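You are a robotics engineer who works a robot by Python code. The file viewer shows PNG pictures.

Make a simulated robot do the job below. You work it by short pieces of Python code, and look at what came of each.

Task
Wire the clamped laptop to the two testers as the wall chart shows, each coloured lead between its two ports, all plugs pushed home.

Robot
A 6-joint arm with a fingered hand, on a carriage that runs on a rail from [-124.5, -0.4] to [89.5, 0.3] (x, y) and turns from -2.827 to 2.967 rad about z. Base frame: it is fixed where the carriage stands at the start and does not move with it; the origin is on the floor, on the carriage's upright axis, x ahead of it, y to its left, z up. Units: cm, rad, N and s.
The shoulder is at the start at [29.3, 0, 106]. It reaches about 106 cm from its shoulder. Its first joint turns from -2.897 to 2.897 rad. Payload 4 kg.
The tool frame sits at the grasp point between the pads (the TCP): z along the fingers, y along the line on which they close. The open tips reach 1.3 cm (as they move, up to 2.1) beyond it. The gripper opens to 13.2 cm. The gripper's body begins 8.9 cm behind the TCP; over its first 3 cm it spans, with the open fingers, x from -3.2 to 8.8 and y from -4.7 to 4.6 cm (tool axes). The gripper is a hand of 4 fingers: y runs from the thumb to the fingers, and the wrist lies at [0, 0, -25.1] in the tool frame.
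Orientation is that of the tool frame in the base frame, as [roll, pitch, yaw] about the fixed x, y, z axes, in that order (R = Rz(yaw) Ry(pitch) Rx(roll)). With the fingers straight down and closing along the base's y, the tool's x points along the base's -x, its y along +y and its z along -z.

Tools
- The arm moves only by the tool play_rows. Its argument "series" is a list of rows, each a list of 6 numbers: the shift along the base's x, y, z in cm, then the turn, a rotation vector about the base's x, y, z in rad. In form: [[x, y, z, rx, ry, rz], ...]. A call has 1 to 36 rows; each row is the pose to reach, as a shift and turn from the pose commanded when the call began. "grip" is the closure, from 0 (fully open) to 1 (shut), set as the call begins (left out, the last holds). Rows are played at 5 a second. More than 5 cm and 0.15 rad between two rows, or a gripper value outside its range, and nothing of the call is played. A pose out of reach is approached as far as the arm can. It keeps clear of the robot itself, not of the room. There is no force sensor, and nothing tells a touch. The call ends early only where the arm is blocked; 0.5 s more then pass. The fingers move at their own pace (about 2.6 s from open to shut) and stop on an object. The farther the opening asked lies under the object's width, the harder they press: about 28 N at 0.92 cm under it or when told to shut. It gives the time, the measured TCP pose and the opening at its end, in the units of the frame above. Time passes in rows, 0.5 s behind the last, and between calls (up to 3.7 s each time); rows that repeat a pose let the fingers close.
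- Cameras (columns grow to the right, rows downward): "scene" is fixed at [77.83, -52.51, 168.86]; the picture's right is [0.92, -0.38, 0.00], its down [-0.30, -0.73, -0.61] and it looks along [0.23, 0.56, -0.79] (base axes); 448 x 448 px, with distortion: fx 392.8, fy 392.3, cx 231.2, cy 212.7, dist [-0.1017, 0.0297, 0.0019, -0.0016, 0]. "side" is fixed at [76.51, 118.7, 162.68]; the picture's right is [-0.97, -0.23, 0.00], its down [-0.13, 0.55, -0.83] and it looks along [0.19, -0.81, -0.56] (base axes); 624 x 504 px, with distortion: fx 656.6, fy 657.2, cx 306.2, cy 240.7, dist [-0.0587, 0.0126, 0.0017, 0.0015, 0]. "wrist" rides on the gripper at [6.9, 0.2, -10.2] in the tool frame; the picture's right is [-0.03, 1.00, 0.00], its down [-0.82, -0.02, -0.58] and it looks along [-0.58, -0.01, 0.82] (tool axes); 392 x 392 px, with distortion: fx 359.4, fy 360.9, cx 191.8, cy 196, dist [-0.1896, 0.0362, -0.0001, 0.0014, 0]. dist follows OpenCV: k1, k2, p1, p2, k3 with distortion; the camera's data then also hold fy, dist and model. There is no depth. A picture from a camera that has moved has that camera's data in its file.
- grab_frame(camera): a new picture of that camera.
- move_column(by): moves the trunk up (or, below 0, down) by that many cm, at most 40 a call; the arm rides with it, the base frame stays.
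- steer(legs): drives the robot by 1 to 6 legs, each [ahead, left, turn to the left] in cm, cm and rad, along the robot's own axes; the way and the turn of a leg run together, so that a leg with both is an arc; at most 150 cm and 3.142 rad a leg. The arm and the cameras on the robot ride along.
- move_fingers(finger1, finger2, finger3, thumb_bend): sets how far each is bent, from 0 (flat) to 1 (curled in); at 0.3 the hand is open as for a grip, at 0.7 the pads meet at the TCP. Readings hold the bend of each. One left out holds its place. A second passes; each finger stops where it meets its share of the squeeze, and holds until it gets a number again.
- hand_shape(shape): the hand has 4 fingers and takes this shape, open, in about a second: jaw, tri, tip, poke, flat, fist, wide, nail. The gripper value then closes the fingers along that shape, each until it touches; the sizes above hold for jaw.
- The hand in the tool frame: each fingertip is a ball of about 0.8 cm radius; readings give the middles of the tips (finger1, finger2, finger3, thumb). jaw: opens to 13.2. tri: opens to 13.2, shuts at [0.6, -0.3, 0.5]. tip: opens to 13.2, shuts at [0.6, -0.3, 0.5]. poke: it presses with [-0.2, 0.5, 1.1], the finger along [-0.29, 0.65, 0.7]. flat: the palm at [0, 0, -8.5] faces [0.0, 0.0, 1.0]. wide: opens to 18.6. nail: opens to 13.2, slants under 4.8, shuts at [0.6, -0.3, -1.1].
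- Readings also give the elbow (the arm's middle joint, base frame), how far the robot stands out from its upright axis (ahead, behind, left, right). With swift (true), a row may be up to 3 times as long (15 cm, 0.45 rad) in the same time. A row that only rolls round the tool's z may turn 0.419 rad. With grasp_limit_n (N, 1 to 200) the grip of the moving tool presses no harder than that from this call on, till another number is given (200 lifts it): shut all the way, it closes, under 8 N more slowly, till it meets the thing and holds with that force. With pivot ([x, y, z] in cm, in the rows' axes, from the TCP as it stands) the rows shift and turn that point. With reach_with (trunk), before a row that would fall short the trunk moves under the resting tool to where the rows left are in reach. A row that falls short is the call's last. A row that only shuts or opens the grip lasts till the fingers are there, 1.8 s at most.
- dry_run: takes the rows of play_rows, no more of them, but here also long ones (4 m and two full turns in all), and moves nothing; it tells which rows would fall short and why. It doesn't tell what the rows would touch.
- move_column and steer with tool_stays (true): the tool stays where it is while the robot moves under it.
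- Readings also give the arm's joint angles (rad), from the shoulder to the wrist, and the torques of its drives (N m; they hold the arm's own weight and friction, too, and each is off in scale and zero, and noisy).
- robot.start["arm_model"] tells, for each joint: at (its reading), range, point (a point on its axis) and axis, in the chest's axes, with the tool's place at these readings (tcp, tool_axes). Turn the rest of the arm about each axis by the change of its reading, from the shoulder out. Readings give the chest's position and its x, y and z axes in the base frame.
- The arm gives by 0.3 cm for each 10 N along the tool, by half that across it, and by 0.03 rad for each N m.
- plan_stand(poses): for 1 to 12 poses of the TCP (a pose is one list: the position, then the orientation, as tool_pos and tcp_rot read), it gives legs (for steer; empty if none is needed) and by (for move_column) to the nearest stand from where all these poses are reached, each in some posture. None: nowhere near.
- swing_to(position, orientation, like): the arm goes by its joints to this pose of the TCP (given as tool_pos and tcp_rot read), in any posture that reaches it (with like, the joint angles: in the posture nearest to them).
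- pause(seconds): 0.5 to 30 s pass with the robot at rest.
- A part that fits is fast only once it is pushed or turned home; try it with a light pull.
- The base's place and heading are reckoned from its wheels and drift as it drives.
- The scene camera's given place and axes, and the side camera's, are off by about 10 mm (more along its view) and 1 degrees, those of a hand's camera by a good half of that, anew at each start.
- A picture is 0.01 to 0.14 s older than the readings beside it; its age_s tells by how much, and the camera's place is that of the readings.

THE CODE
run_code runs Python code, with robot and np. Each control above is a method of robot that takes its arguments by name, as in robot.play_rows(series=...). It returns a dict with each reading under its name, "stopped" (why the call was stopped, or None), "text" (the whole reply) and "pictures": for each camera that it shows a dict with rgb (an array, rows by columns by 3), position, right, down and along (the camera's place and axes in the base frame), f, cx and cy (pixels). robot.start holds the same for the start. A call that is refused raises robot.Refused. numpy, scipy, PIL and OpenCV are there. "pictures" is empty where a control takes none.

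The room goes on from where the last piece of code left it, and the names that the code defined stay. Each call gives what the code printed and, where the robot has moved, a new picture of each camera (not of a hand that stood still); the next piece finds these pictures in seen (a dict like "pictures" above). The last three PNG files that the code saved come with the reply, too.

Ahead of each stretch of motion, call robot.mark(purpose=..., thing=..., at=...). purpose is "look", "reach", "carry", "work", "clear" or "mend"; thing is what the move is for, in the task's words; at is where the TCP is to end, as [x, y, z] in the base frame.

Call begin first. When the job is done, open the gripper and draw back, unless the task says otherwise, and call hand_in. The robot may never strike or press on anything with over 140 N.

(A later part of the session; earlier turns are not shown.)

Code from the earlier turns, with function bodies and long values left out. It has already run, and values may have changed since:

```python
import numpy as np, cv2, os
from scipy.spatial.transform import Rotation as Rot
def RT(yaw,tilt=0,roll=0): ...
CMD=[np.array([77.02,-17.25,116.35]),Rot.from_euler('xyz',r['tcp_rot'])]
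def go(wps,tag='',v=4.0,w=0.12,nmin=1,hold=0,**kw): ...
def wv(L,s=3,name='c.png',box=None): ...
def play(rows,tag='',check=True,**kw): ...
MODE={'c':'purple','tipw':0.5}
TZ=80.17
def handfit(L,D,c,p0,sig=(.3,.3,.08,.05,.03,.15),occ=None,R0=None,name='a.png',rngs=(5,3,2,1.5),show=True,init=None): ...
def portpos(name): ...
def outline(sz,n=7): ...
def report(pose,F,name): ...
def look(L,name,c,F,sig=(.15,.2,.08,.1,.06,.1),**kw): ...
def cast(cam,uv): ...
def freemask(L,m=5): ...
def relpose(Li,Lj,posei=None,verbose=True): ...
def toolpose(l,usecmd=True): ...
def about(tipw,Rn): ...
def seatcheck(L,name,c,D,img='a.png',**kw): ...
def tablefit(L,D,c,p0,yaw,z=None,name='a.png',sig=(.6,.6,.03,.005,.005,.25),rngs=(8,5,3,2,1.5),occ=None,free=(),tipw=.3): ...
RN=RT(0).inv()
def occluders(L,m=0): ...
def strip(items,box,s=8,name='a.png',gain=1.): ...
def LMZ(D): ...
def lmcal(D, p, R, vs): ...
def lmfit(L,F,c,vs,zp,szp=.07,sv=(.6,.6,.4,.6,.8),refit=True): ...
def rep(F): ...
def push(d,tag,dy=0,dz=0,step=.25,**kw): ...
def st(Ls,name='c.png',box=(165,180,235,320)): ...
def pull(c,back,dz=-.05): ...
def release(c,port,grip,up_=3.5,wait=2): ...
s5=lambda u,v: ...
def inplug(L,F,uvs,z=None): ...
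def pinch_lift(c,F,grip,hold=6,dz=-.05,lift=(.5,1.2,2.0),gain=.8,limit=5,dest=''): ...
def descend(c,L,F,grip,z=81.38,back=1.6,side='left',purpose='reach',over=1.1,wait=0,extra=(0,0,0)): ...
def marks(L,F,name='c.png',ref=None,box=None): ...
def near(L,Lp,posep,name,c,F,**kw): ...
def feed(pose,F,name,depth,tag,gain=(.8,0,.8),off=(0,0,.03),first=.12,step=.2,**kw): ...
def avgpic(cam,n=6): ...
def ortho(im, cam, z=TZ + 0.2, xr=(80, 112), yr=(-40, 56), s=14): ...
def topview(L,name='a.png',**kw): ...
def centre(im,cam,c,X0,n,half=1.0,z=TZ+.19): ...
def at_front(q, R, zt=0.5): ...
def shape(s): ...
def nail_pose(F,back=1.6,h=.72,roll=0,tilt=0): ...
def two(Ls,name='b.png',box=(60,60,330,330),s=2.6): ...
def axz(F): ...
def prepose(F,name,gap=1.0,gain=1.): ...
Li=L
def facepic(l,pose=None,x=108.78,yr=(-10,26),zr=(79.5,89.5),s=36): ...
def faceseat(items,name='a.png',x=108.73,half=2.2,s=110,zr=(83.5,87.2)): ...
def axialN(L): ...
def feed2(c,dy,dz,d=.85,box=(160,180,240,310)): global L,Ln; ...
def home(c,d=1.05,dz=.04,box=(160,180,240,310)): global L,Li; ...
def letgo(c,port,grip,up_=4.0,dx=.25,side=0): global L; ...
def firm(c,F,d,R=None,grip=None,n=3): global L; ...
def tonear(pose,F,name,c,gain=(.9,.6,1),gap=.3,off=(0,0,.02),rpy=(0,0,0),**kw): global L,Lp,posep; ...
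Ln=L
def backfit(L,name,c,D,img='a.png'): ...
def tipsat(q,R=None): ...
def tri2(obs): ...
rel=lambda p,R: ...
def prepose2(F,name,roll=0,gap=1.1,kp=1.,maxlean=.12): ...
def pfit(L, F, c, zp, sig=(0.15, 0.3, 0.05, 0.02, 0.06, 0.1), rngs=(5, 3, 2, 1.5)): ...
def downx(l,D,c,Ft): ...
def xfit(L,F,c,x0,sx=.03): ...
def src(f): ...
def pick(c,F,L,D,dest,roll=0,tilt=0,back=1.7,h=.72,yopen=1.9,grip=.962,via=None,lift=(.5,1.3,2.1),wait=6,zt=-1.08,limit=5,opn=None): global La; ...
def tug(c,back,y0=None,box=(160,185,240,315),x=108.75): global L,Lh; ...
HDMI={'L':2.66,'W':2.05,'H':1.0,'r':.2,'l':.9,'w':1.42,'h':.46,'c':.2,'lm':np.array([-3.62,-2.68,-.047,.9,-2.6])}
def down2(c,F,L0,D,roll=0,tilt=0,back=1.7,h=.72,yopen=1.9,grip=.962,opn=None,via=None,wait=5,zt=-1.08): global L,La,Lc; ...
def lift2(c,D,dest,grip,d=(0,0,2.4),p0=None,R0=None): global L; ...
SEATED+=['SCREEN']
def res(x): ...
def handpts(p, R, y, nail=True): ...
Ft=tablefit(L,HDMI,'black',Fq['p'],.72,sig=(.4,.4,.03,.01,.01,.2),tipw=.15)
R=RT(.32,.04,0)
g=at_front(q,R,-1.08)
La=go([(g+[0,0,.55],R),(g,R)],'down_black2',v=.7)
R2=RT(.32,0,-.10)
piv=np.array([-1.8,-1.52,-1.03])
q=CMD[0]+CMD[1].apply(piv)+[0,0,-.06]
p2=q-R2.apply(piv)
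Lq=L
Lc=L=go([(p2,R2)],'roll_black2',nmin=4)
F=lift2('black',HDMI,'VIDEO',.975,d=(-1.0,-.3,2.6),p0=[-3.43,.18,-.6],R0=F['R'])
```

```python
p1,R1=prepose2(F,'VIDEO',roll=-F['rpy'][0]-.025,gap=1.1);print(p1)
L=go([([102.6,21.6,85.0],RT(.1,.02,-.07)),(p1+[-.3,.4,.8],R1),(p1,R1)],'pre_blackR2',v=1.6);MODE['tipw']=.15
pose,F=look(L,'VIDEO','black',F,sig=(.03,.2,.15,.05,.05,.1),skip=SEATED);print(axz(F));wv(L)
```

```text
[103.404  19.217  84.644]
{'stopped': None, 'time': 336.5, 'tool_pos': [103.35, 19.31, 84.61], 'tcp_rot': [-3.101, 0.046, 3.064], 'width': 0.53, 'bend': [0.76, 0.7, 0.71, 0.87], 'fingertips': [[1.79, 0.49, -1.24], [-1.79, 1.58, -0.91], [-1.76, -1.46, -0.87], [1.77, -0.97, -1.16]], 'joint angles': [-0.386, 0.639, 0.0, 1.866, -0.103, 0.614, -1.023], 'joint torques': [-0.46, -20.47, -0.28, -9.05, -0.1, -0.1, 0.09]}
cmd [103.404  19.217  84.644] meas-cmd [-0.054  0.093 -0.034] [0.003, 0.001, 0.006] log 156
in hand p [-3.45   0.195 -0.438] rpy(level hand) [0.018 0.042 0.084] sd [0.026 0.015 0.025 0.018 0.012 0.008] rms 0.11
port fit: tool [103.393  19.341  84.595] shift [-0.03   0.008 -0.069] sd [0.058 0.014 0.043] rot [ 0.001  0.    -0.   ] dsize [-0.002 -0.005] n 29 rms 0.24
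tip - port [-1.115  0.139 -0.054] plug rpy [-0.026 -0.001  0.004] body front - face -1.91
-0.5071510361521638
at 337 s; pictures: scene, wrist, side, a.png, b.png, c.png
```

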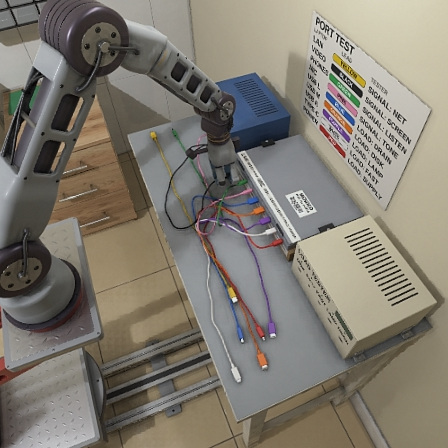

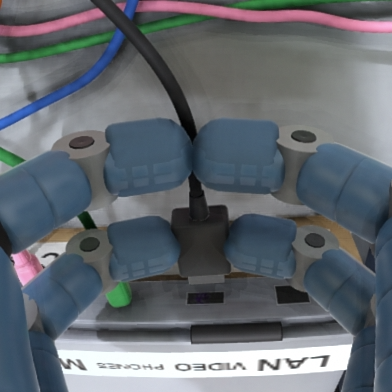

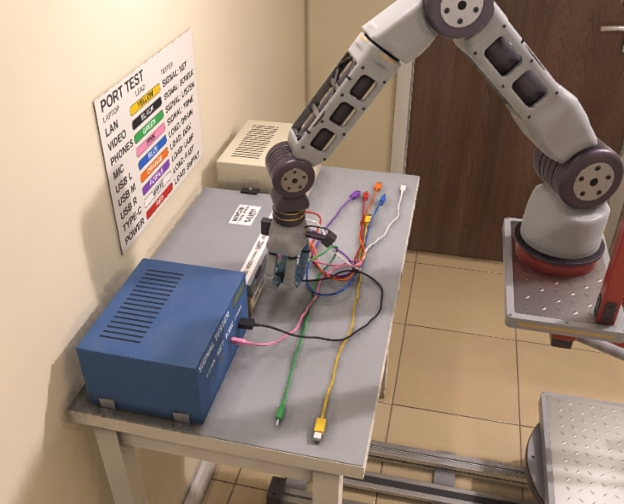

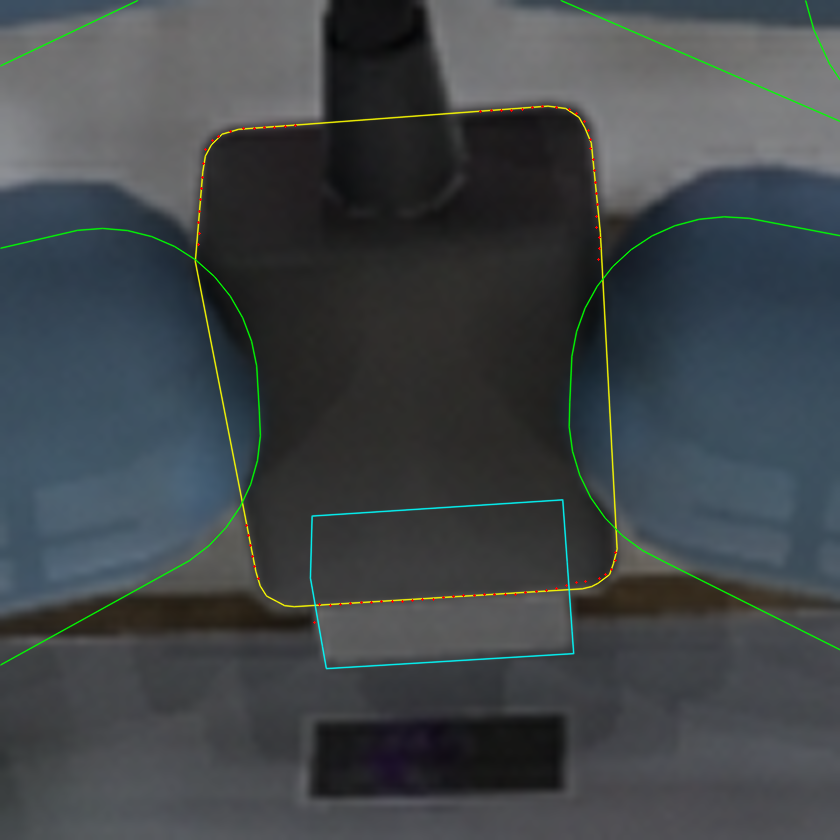

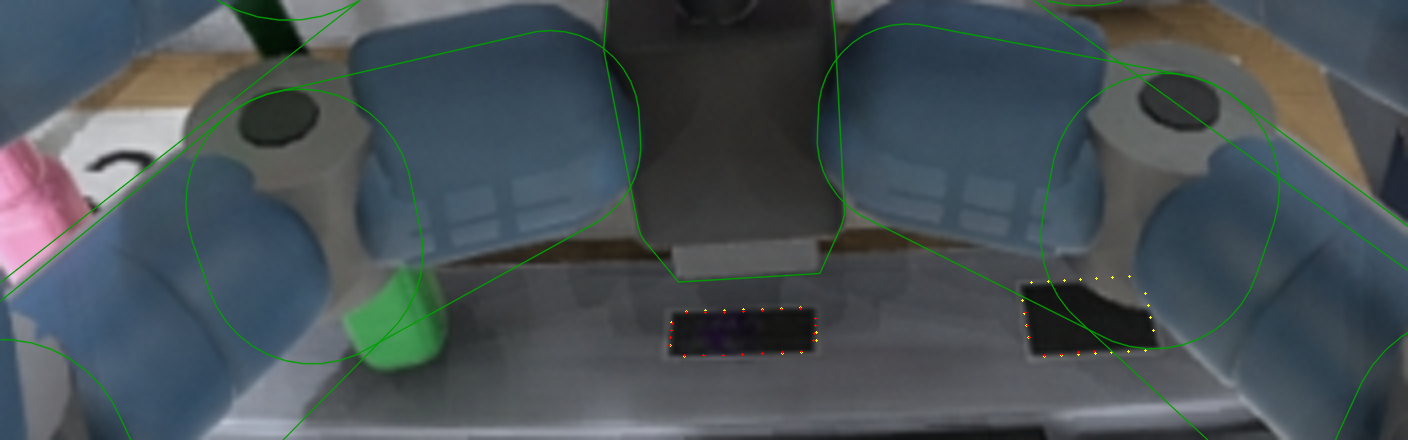

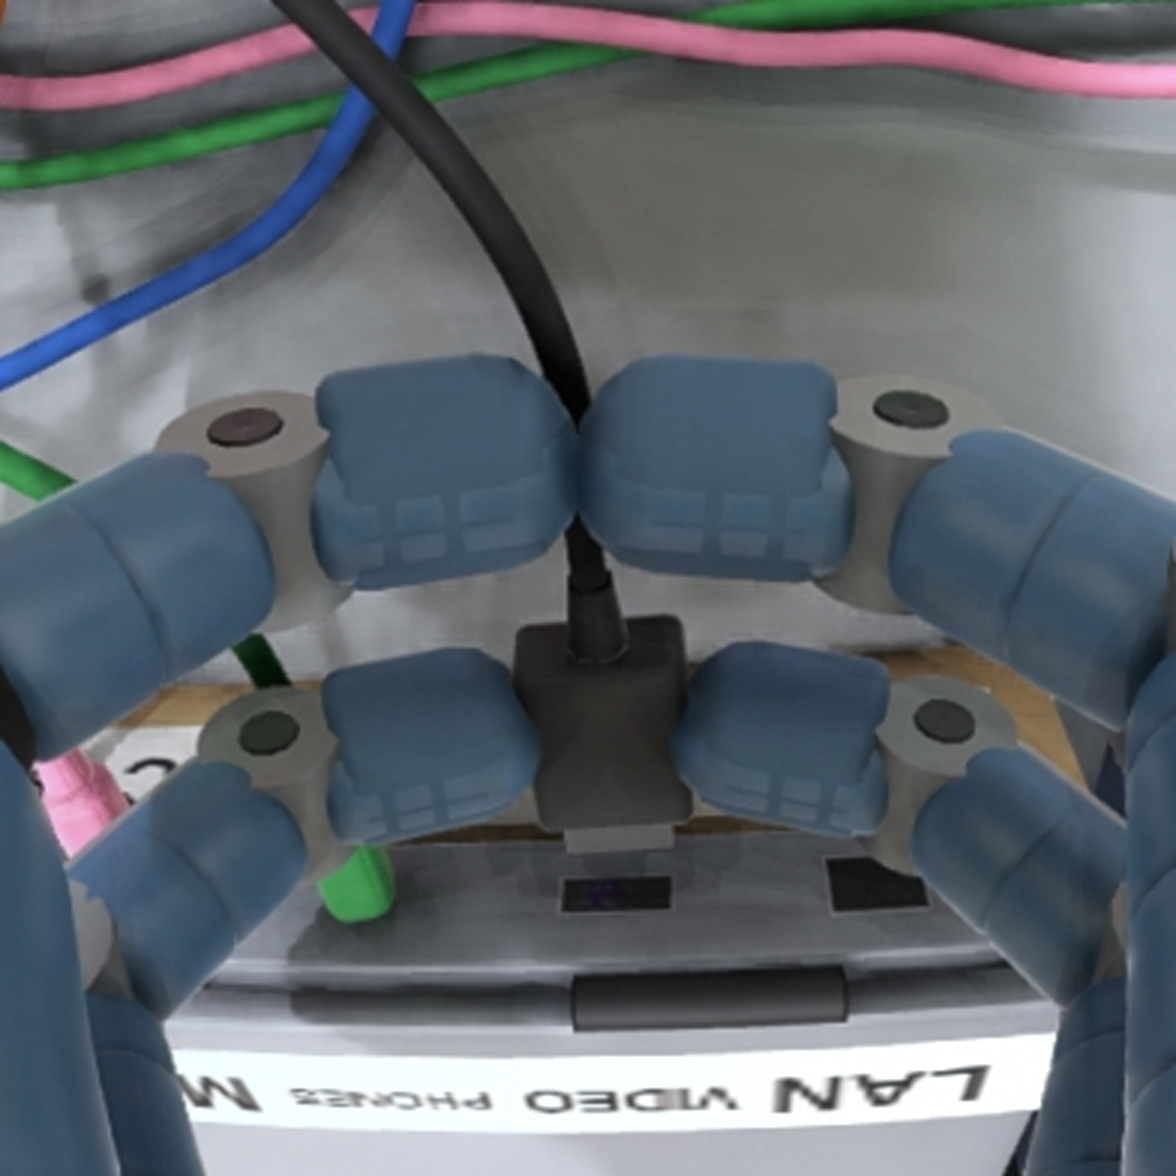

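```python
pose,F=tonear(pose,F,'VIDEO','black',gain=(.5,.5,.7),gap=.24,off=(0,0,.02),rpy=(-.025,0,0),skip=SEATED)
```

```text
{'stopped': None, 'time': 337.4, 'tool_pos': [104.31, 19.21, 84.79], 'tcp_rot': [-3.099, 0.047, 3.054], 'width': 0.53, 'bend': [0.76, 0.7, 0.71, 0.87], 'fingertips': [[1.79, 0.49, -1.24], [-1.79, 1.58, -0.91], [-1.76, -1.46, -0.87], [1.77, -0.97, -1.16]], 'joint angles': [-0.377, 0.648, 0.0, 1.843, -0.101, 0.63, -1.025], 'joint torques': [-0.28, -20.89, -0.33, -9.44, -0.09, -0.06, 0.06]}
cmd [104.279  19.09   84.72 ] meas-cmd [0.031 0.12  0.07 ] [0.001, -0.0, -0.002] log 157
in hand p [-3.452  0.22  -0.434] rpy(level hand) [0.024 0.043 0.091] sd [0.025 0.027 0.021 0.02  0.012 0.012] rms 0.14
pic move [ 0.837 -0.227  0.082] [-0.    -0.004 -0.006] | read move [ 0.788 -0.184  0.176] [-0.002  0.    -0.01 ] n 1685 rms 0.63
tip - port [-0.277 -0.085  0.041] plug rpy [-0.021 -0.004  0.005] body front - face -1.07
port fit: tool [104.165  19.144  84.782] shift [-0.045 -0.005 -0.058] sd [0.079 0.018 0.062] rot [ 0.  0. -0.] dsize [0. 0.] n 8 rms 0.12
tip - port [-0.339 -0.067  0.127] plug rpy [-0.023  0.     0.002] body front - face -1.13
model marks [196.625 220.597 275.135 283.117 206.389]
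at 337 s; pictures: scene, wrist, side, a.png, b.png, c.png
```

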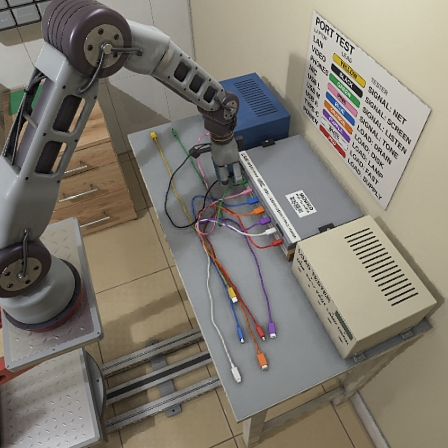

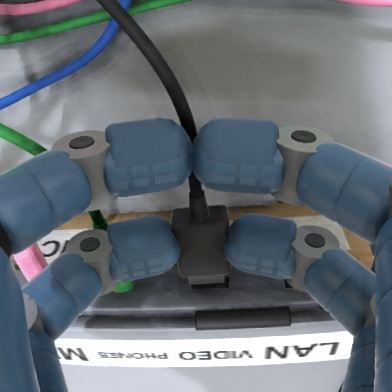

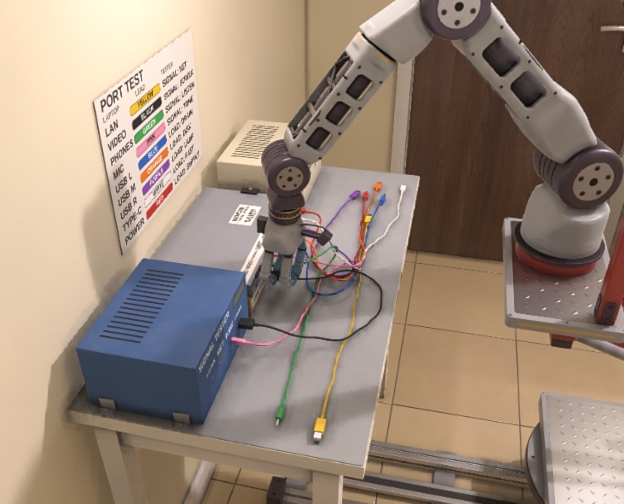

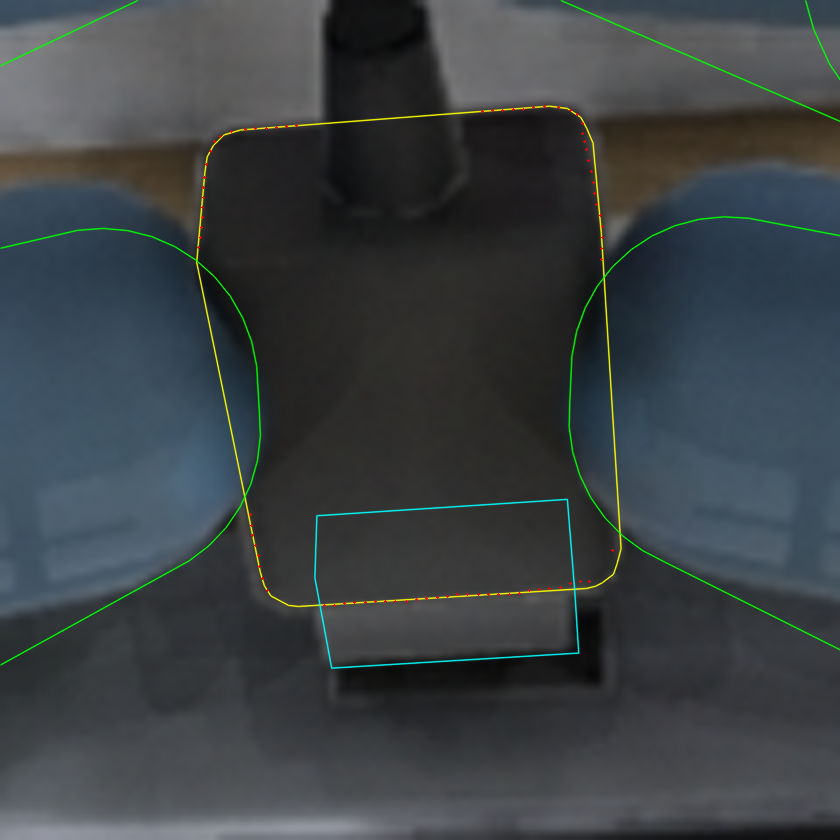

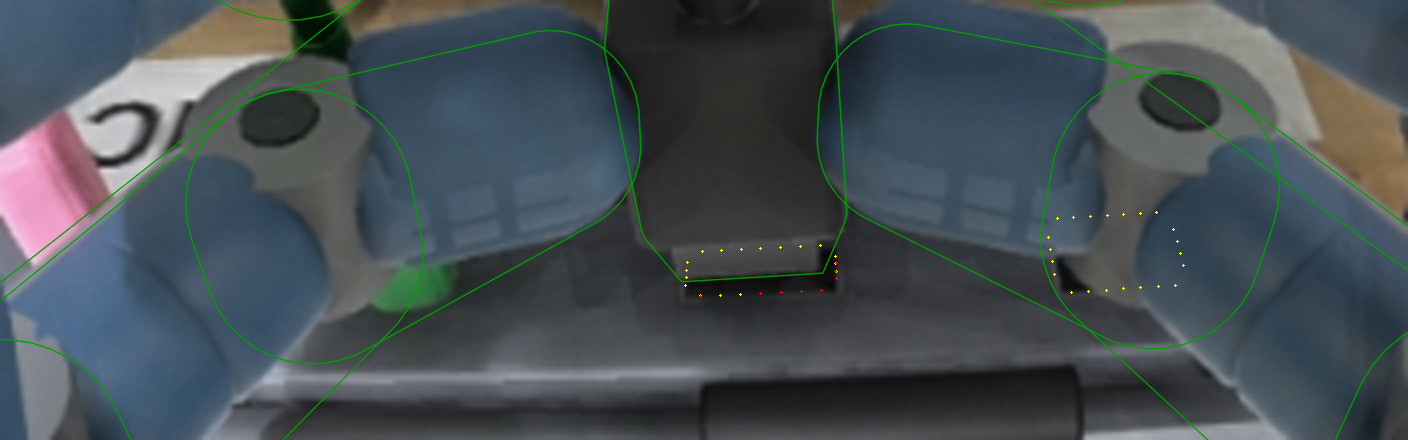

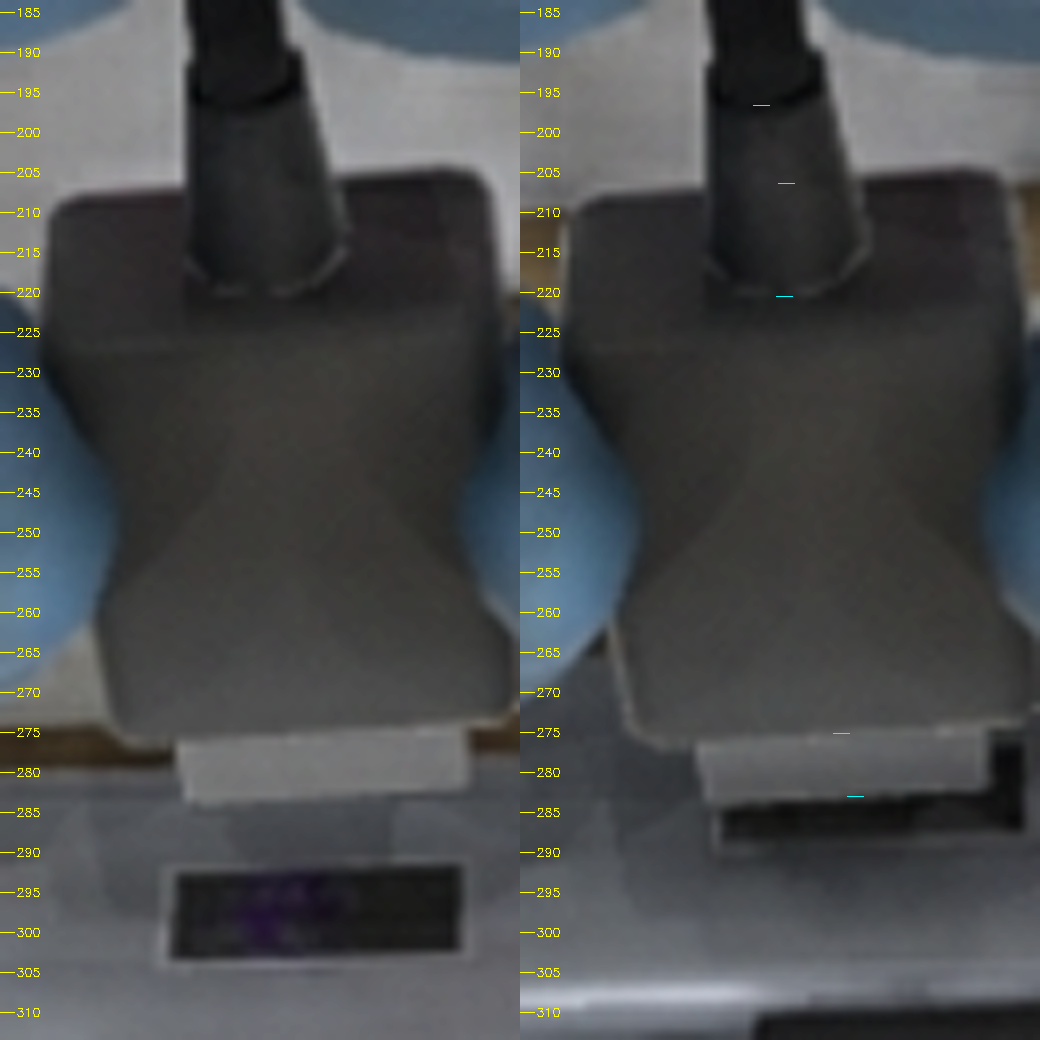

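```python
def feed2(c,dy,dz,d=.85,box=(160,185,240,315)):
    global L,Ln
    Ln=L;n=int(np.ceil((d-.08)/.2));xs=np.linspace(.05,d,n+1)
    L=play([[x,dy,dz+.02*k/n,0,0,0] for k,x in enumerate(xs)],'in_'+c);st([Ln,L],box=box);print('moved',toolpose(L)[0]-toolpose(Ln)[0],'N',axialN(L))
def home(c,d=1.05,dz=.04,box=(160,185,240,315),dy=0):
    global L,Li
    Li=L;L=push(d,'home_'+c,dz=dz,dy=dy);st([Li,L],box=box);print('moved',toolpose(L)[0]-toolpose(Li)[0],'N',axialN(L))
feed2('black',.10,-.045,d=.72)
```

```text
{'stopped': None, 'time': 338.7, 'tool_pos': [104.69, 19.27, 84.7], 'tcp_rot': [-3.096, 0.046, 3.056], 'width': 0.54, 'bend': [0.76, 0.7, 0.71, 0.87], 'fingertips': [[1.79, 0.49, -1.24], [-1.79, 1.58, -0.91], [-1.76, -1.46, -0.87], [1.77, -0.97, -1.16]], 'joint angles': [-0.375, 0.658, 0.0, 1.822, -0.103, 0.641, -1.026], 'joint torques': [1.46, -22.2, -0.2, -13.56, -0.43, -1.26, 0.04]}
cmd [104.999  19.19   84.695] meas-cmd [-0.309  0.08   0.005] [-0.002, 0.001, 0.0] log 158
moved [ 0.551  0.068 -0.038] N 4.921875
at 339 s; pictures: scene, wrist, side, c.png
```

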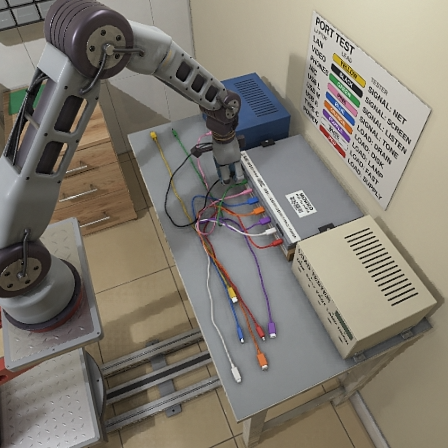

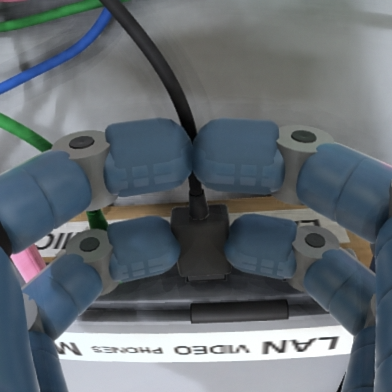

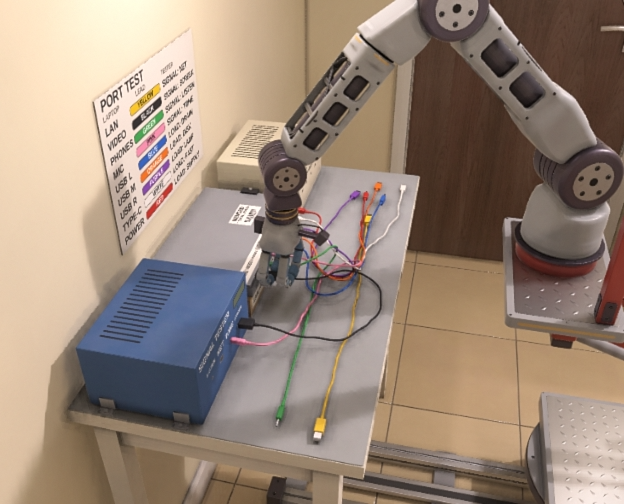

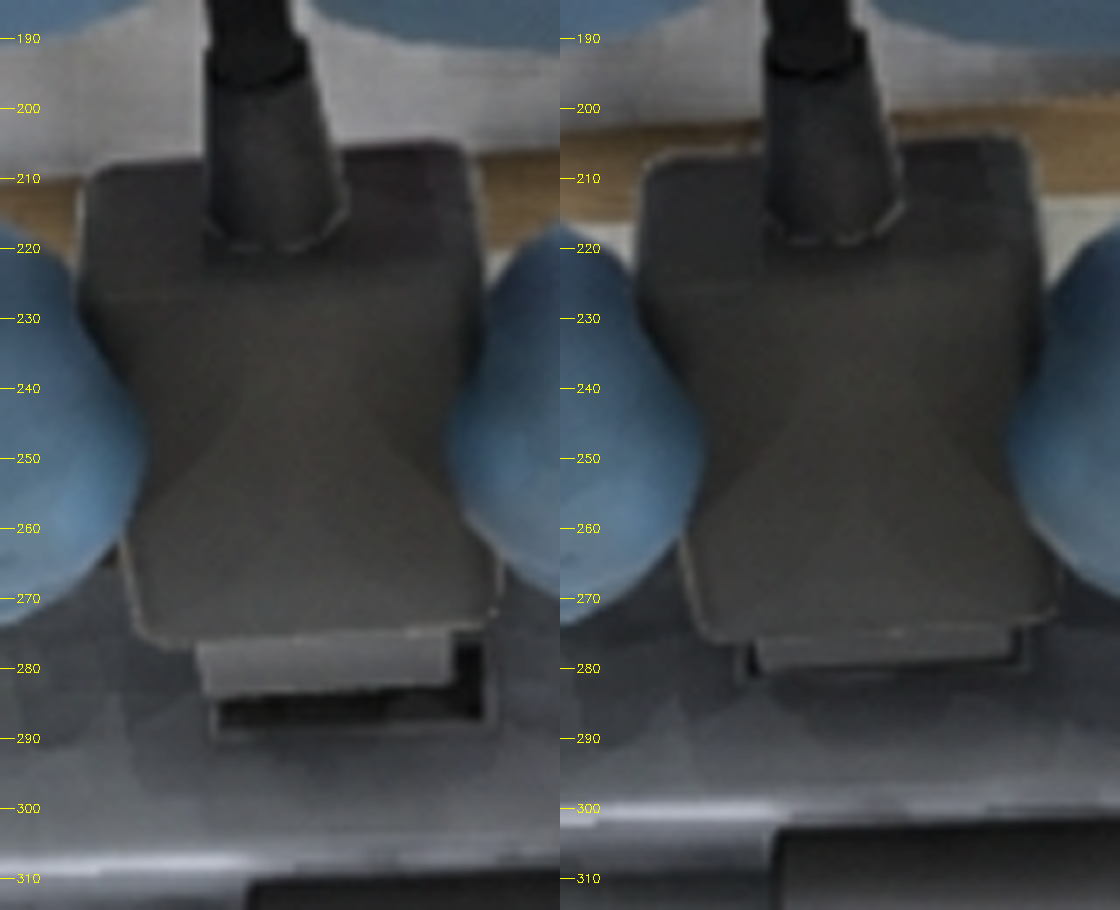

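```python
home('black',.95,dz=.02);faceseat([(Li,19.15),(L,19.15),(L,15.55)])
```

```text
{'stopped': None, 'time': 339.9, 'tool_pos': [105.45, 19.17, 84.86], 'tcp_rot': [-3.094, 0.046, 3.054], 'width': 0.54, 'bend': [0.76, 0.7, 0.71, 0.87], 'fingertips': [[1.79, 0.49, -1.24], [-1.79, 1.58, -0.91], [-1.76, -1.46, -0.87], [1.77, -0.97, -1.16]], 'joint angles': [-0.372, 0.67, 0.0, 1.798, -0.101, 0.654, -1.031], 'joint torques': [2.68, -23.93, -0.03, -20.4, -0.82, -3.24, 0.07]}
cmd [105.949  19.19   84.715] meas-cmd [-0.499 -0.02   0.145] [-0.004, 0.001, -0.002] log 159
moved [ 0.691  0.001 -0.022] N 12.65625
at 340 s; pictures: scene, wrist, side, c.png, a.png
```

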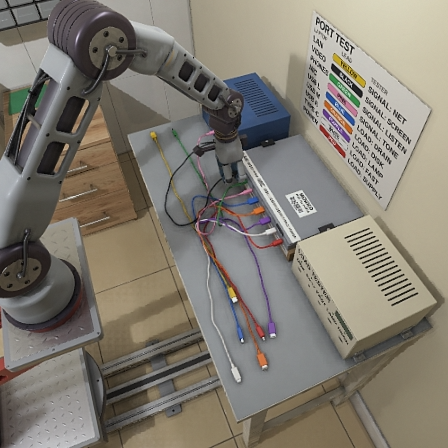

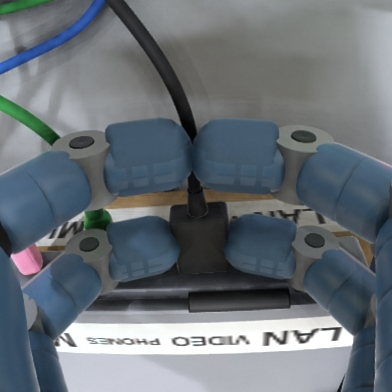

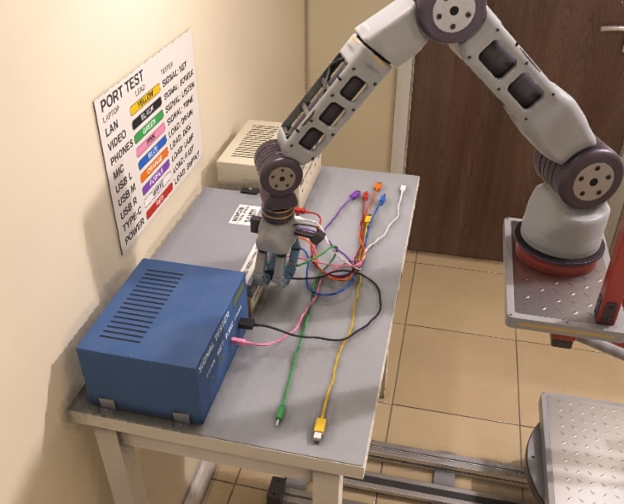

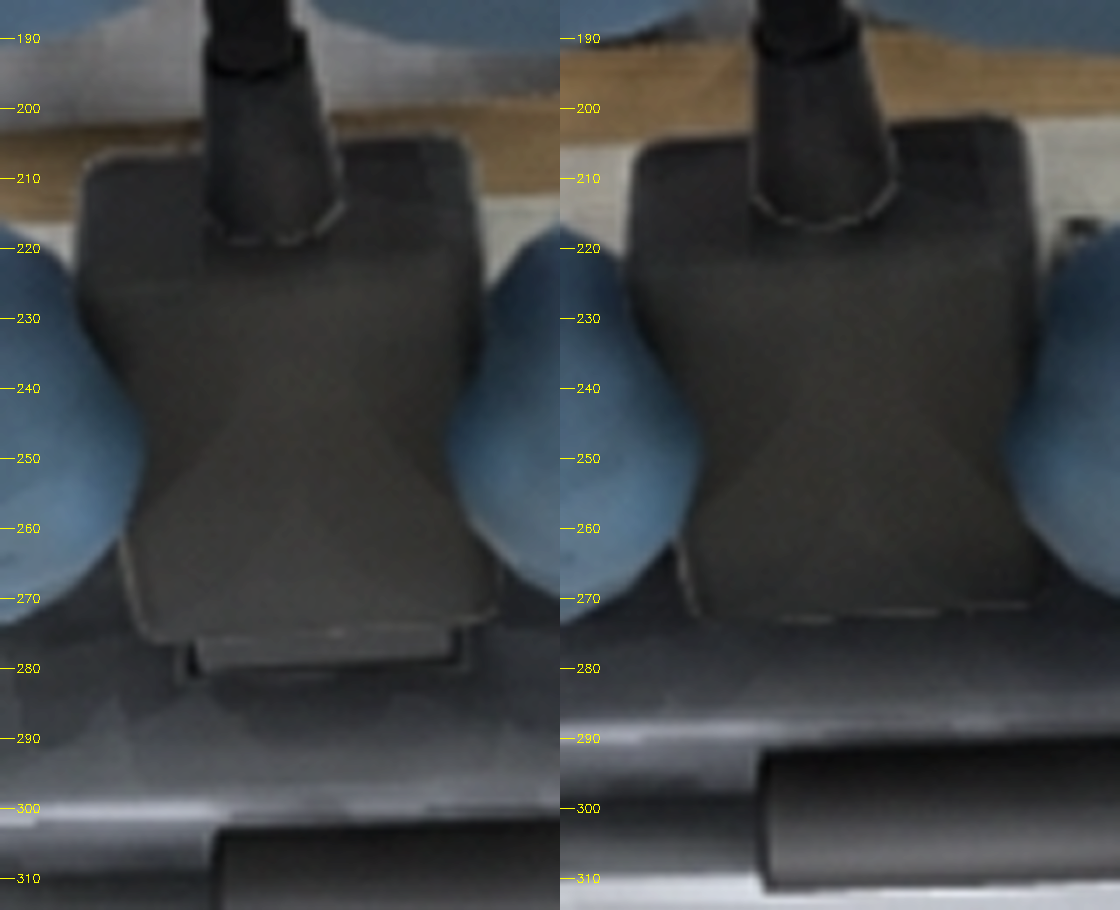

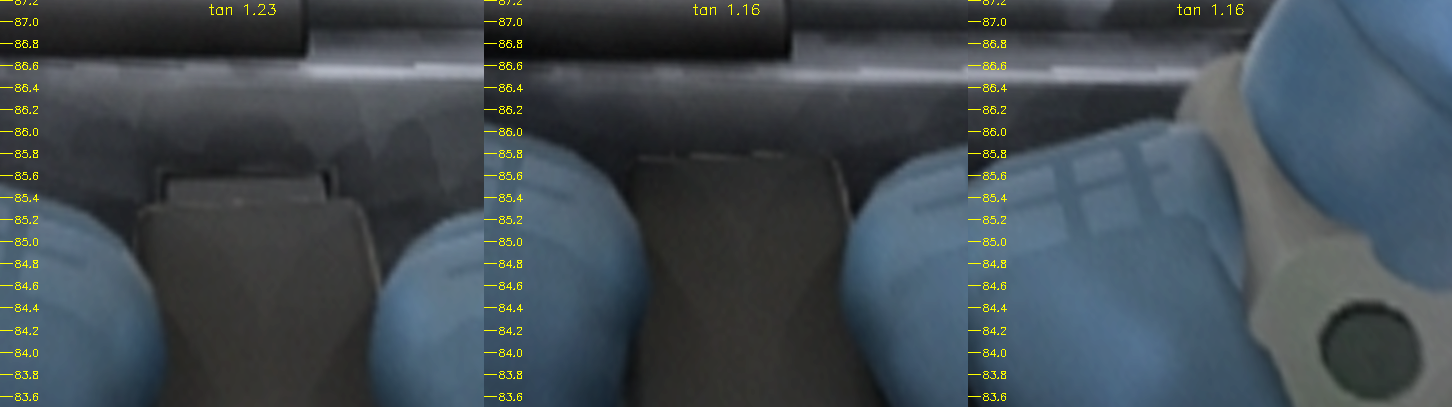

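```python
tug('black',.8,19.15,x=108.73)
```

```text
{'stopped': None, 'time': 340.8, 'tool_pos': [105.24, 19.31, 84.8], 'tcp_rot': [-3.097, 0.049, 3.057], 'width': 0.53, 'bend': [0.76, 0.7, 0.71, 0.87], 'fingertips': [[1.79, 0.49, -1.24], [-1.79, 1.58, -0.91], [-1.76, -1.46, -0.87], [1.77, -0.97, -1.16]], 'joint angles': [-0.374, 0.663, 0.0, 1.81, -0.101, 0.646, -1.031], 'joint torques': [-0.89, -21.3, -0.53, -8.57, 0.32, 0.26, -0.02]}
cmd [105.149  19.19   84.715] meas-cmd [0.091 0.12  0.085] [-0.002, -0.002, 0.001] log 160
N -1.015625
at 341 s; pictures: scene, wrist, side, c.png, a.png
```

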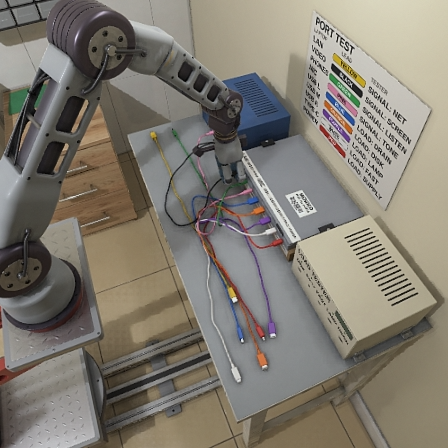

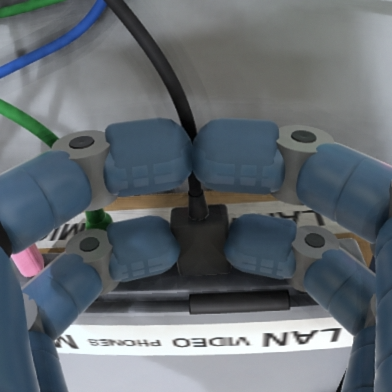

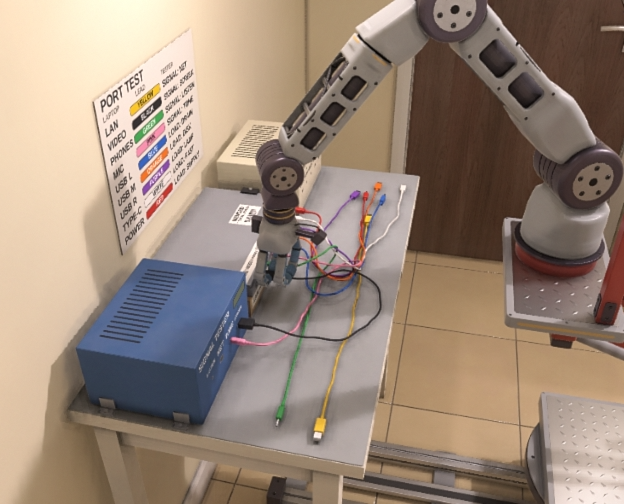

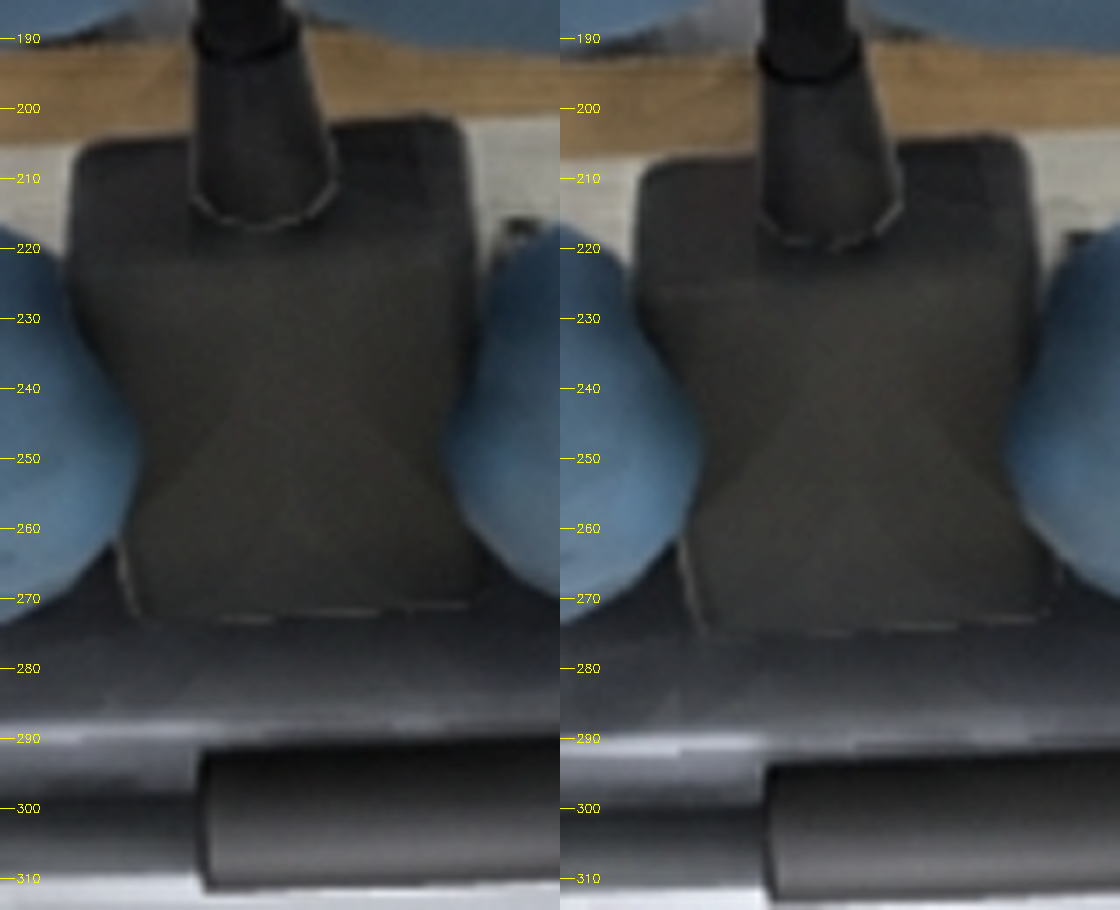

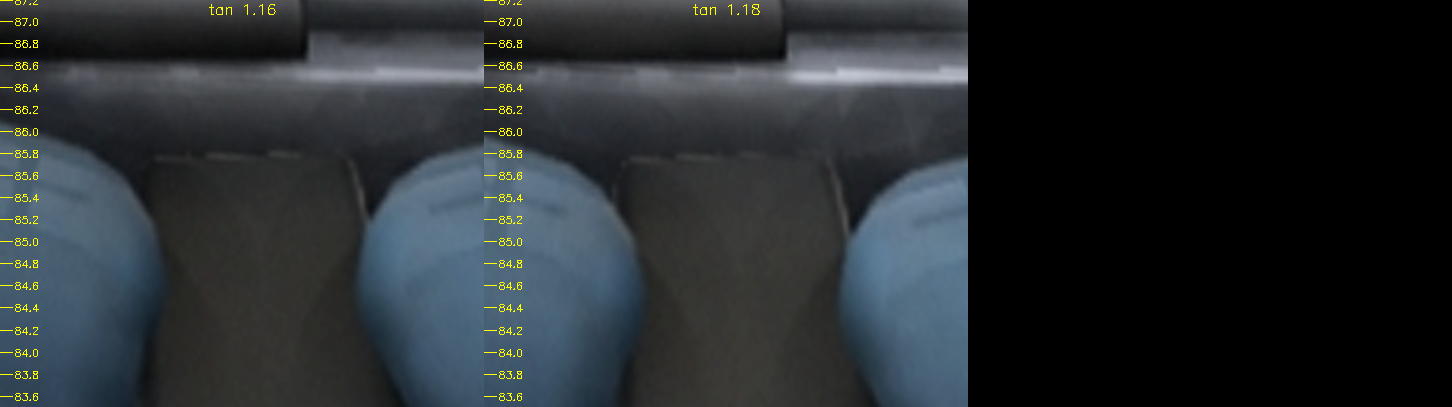

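```python
Lh=L;L=play([[-.18,0,0,0,0,0]],'pull_black');print(axialN(L));faceseat([(Lh,19.15),(L,19.15)])
```

```text
{'stopped': None, 'time': 341.3, 'tool_pos': [105.26, 19.27, 84.76], 'tcp_rot': [-3.099, 0.05, 3.056], 'width': 0.53, 'bend': [0.76, 0.7, 0.71, 0.87], 'fingertips': [[1.79, 0.49, -1.24], [-1.79, 1.58, -0.91], [-1.76, -1.46, -0.87], [1.77, -0.97, -1.16]], 'joint angles': [-0.374, 0.661, 0.0, 1.812, -0.099, 0.644, -1.031], 'joint torques': [-1.51, -20.4, -0.51, -4.77, 0.55, 1.4, -0.02]}
cmd [104.969  19.19   84.715] meas-cmd [0.291 0.08  0.045] [0.0, -0.003, 0.0] log 161
-5.468749999999999
at 341 s; pictures: scene, wrist, side, a.png
```

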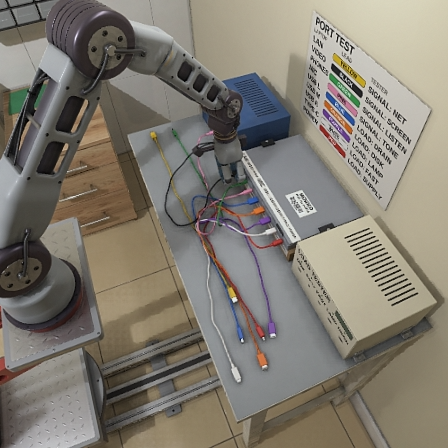

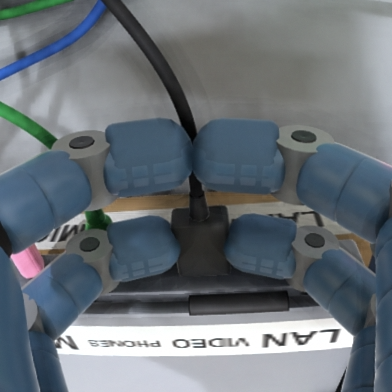

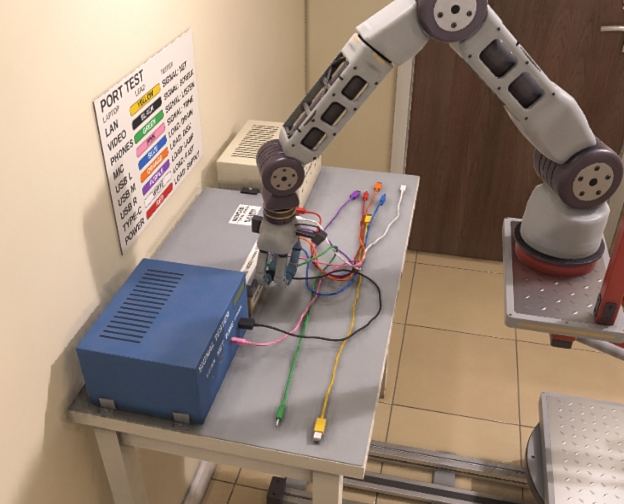

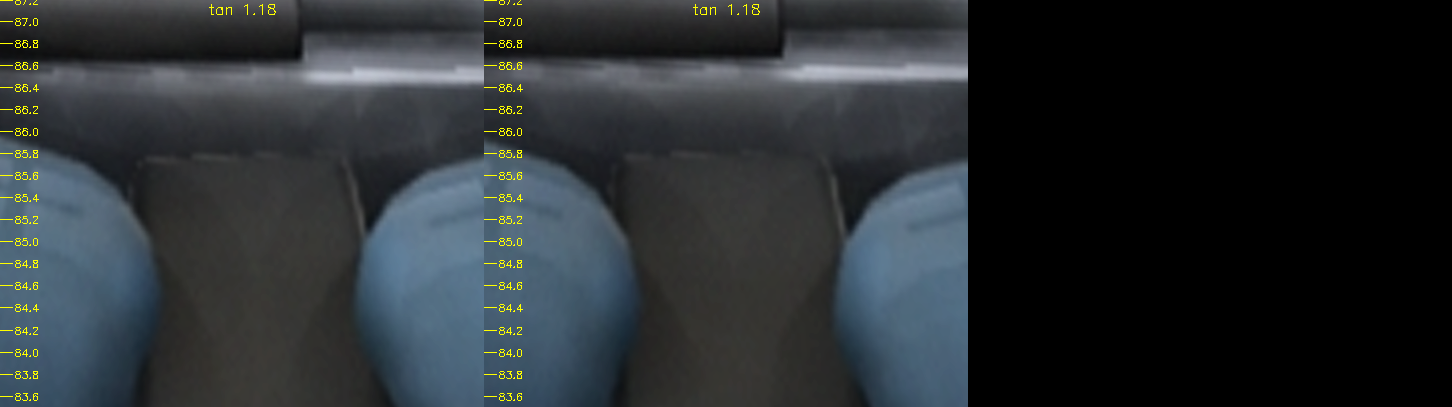

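```python
robot.mark(purpose='clear',thing='black plug in VIDEO',at=(CMD[0]+[-1.2,0,4]).tolist())
L=play([[.28,.05,.03,0,0,0],[.28,.08,.05,0,0,0],[.28,.1,.1,0,0,0],[.28,.1,.5,0,0,0],[.15,.1,1.4,0,0,0],[-.4,.1,2.8,0,0,0],[-1.2,0,4.2,0,0,0]],'off_black',grip=.835,grasp_limit_n=200)
SEATED+=['VIDEO'];faceseat([(L,19.15),(L,15.55),(L,11.95)]);topview(L,'b.png',s=15);wv(L)
```

```text
{'stopped': None, 'time': 343.1, 'tool_pos': [103.81, 19.12, 88.89], 'tcp_rot': [-3.099, 0.049, 3.057], 'width': 2.17, 'bend': [0.69, 0.69, 0.69, 0.54], 'fingertips': [[1.83, 1.85, -1.07], [-1.79, 1.95, -1.05], [-1.84, -1.86, -1.06], [1.76, -1.81, -1.21]], 'joint angles': [-0.382, 0.572, 0.0, 1.841, -0.093, 0.705, -1.031], 'joint torques': [0.08, -19.97, -0.13, -10.62, 0.08, -0.02, -0.05]}
cmd [103.769  19.19   88.915] meas-cmd [ 0.041 -0.07  -0.025] [0.0, -0.002, 0.001] log 162
at 343 s; pictures: scene, wrist, side, a.png, b.png, c.png
```

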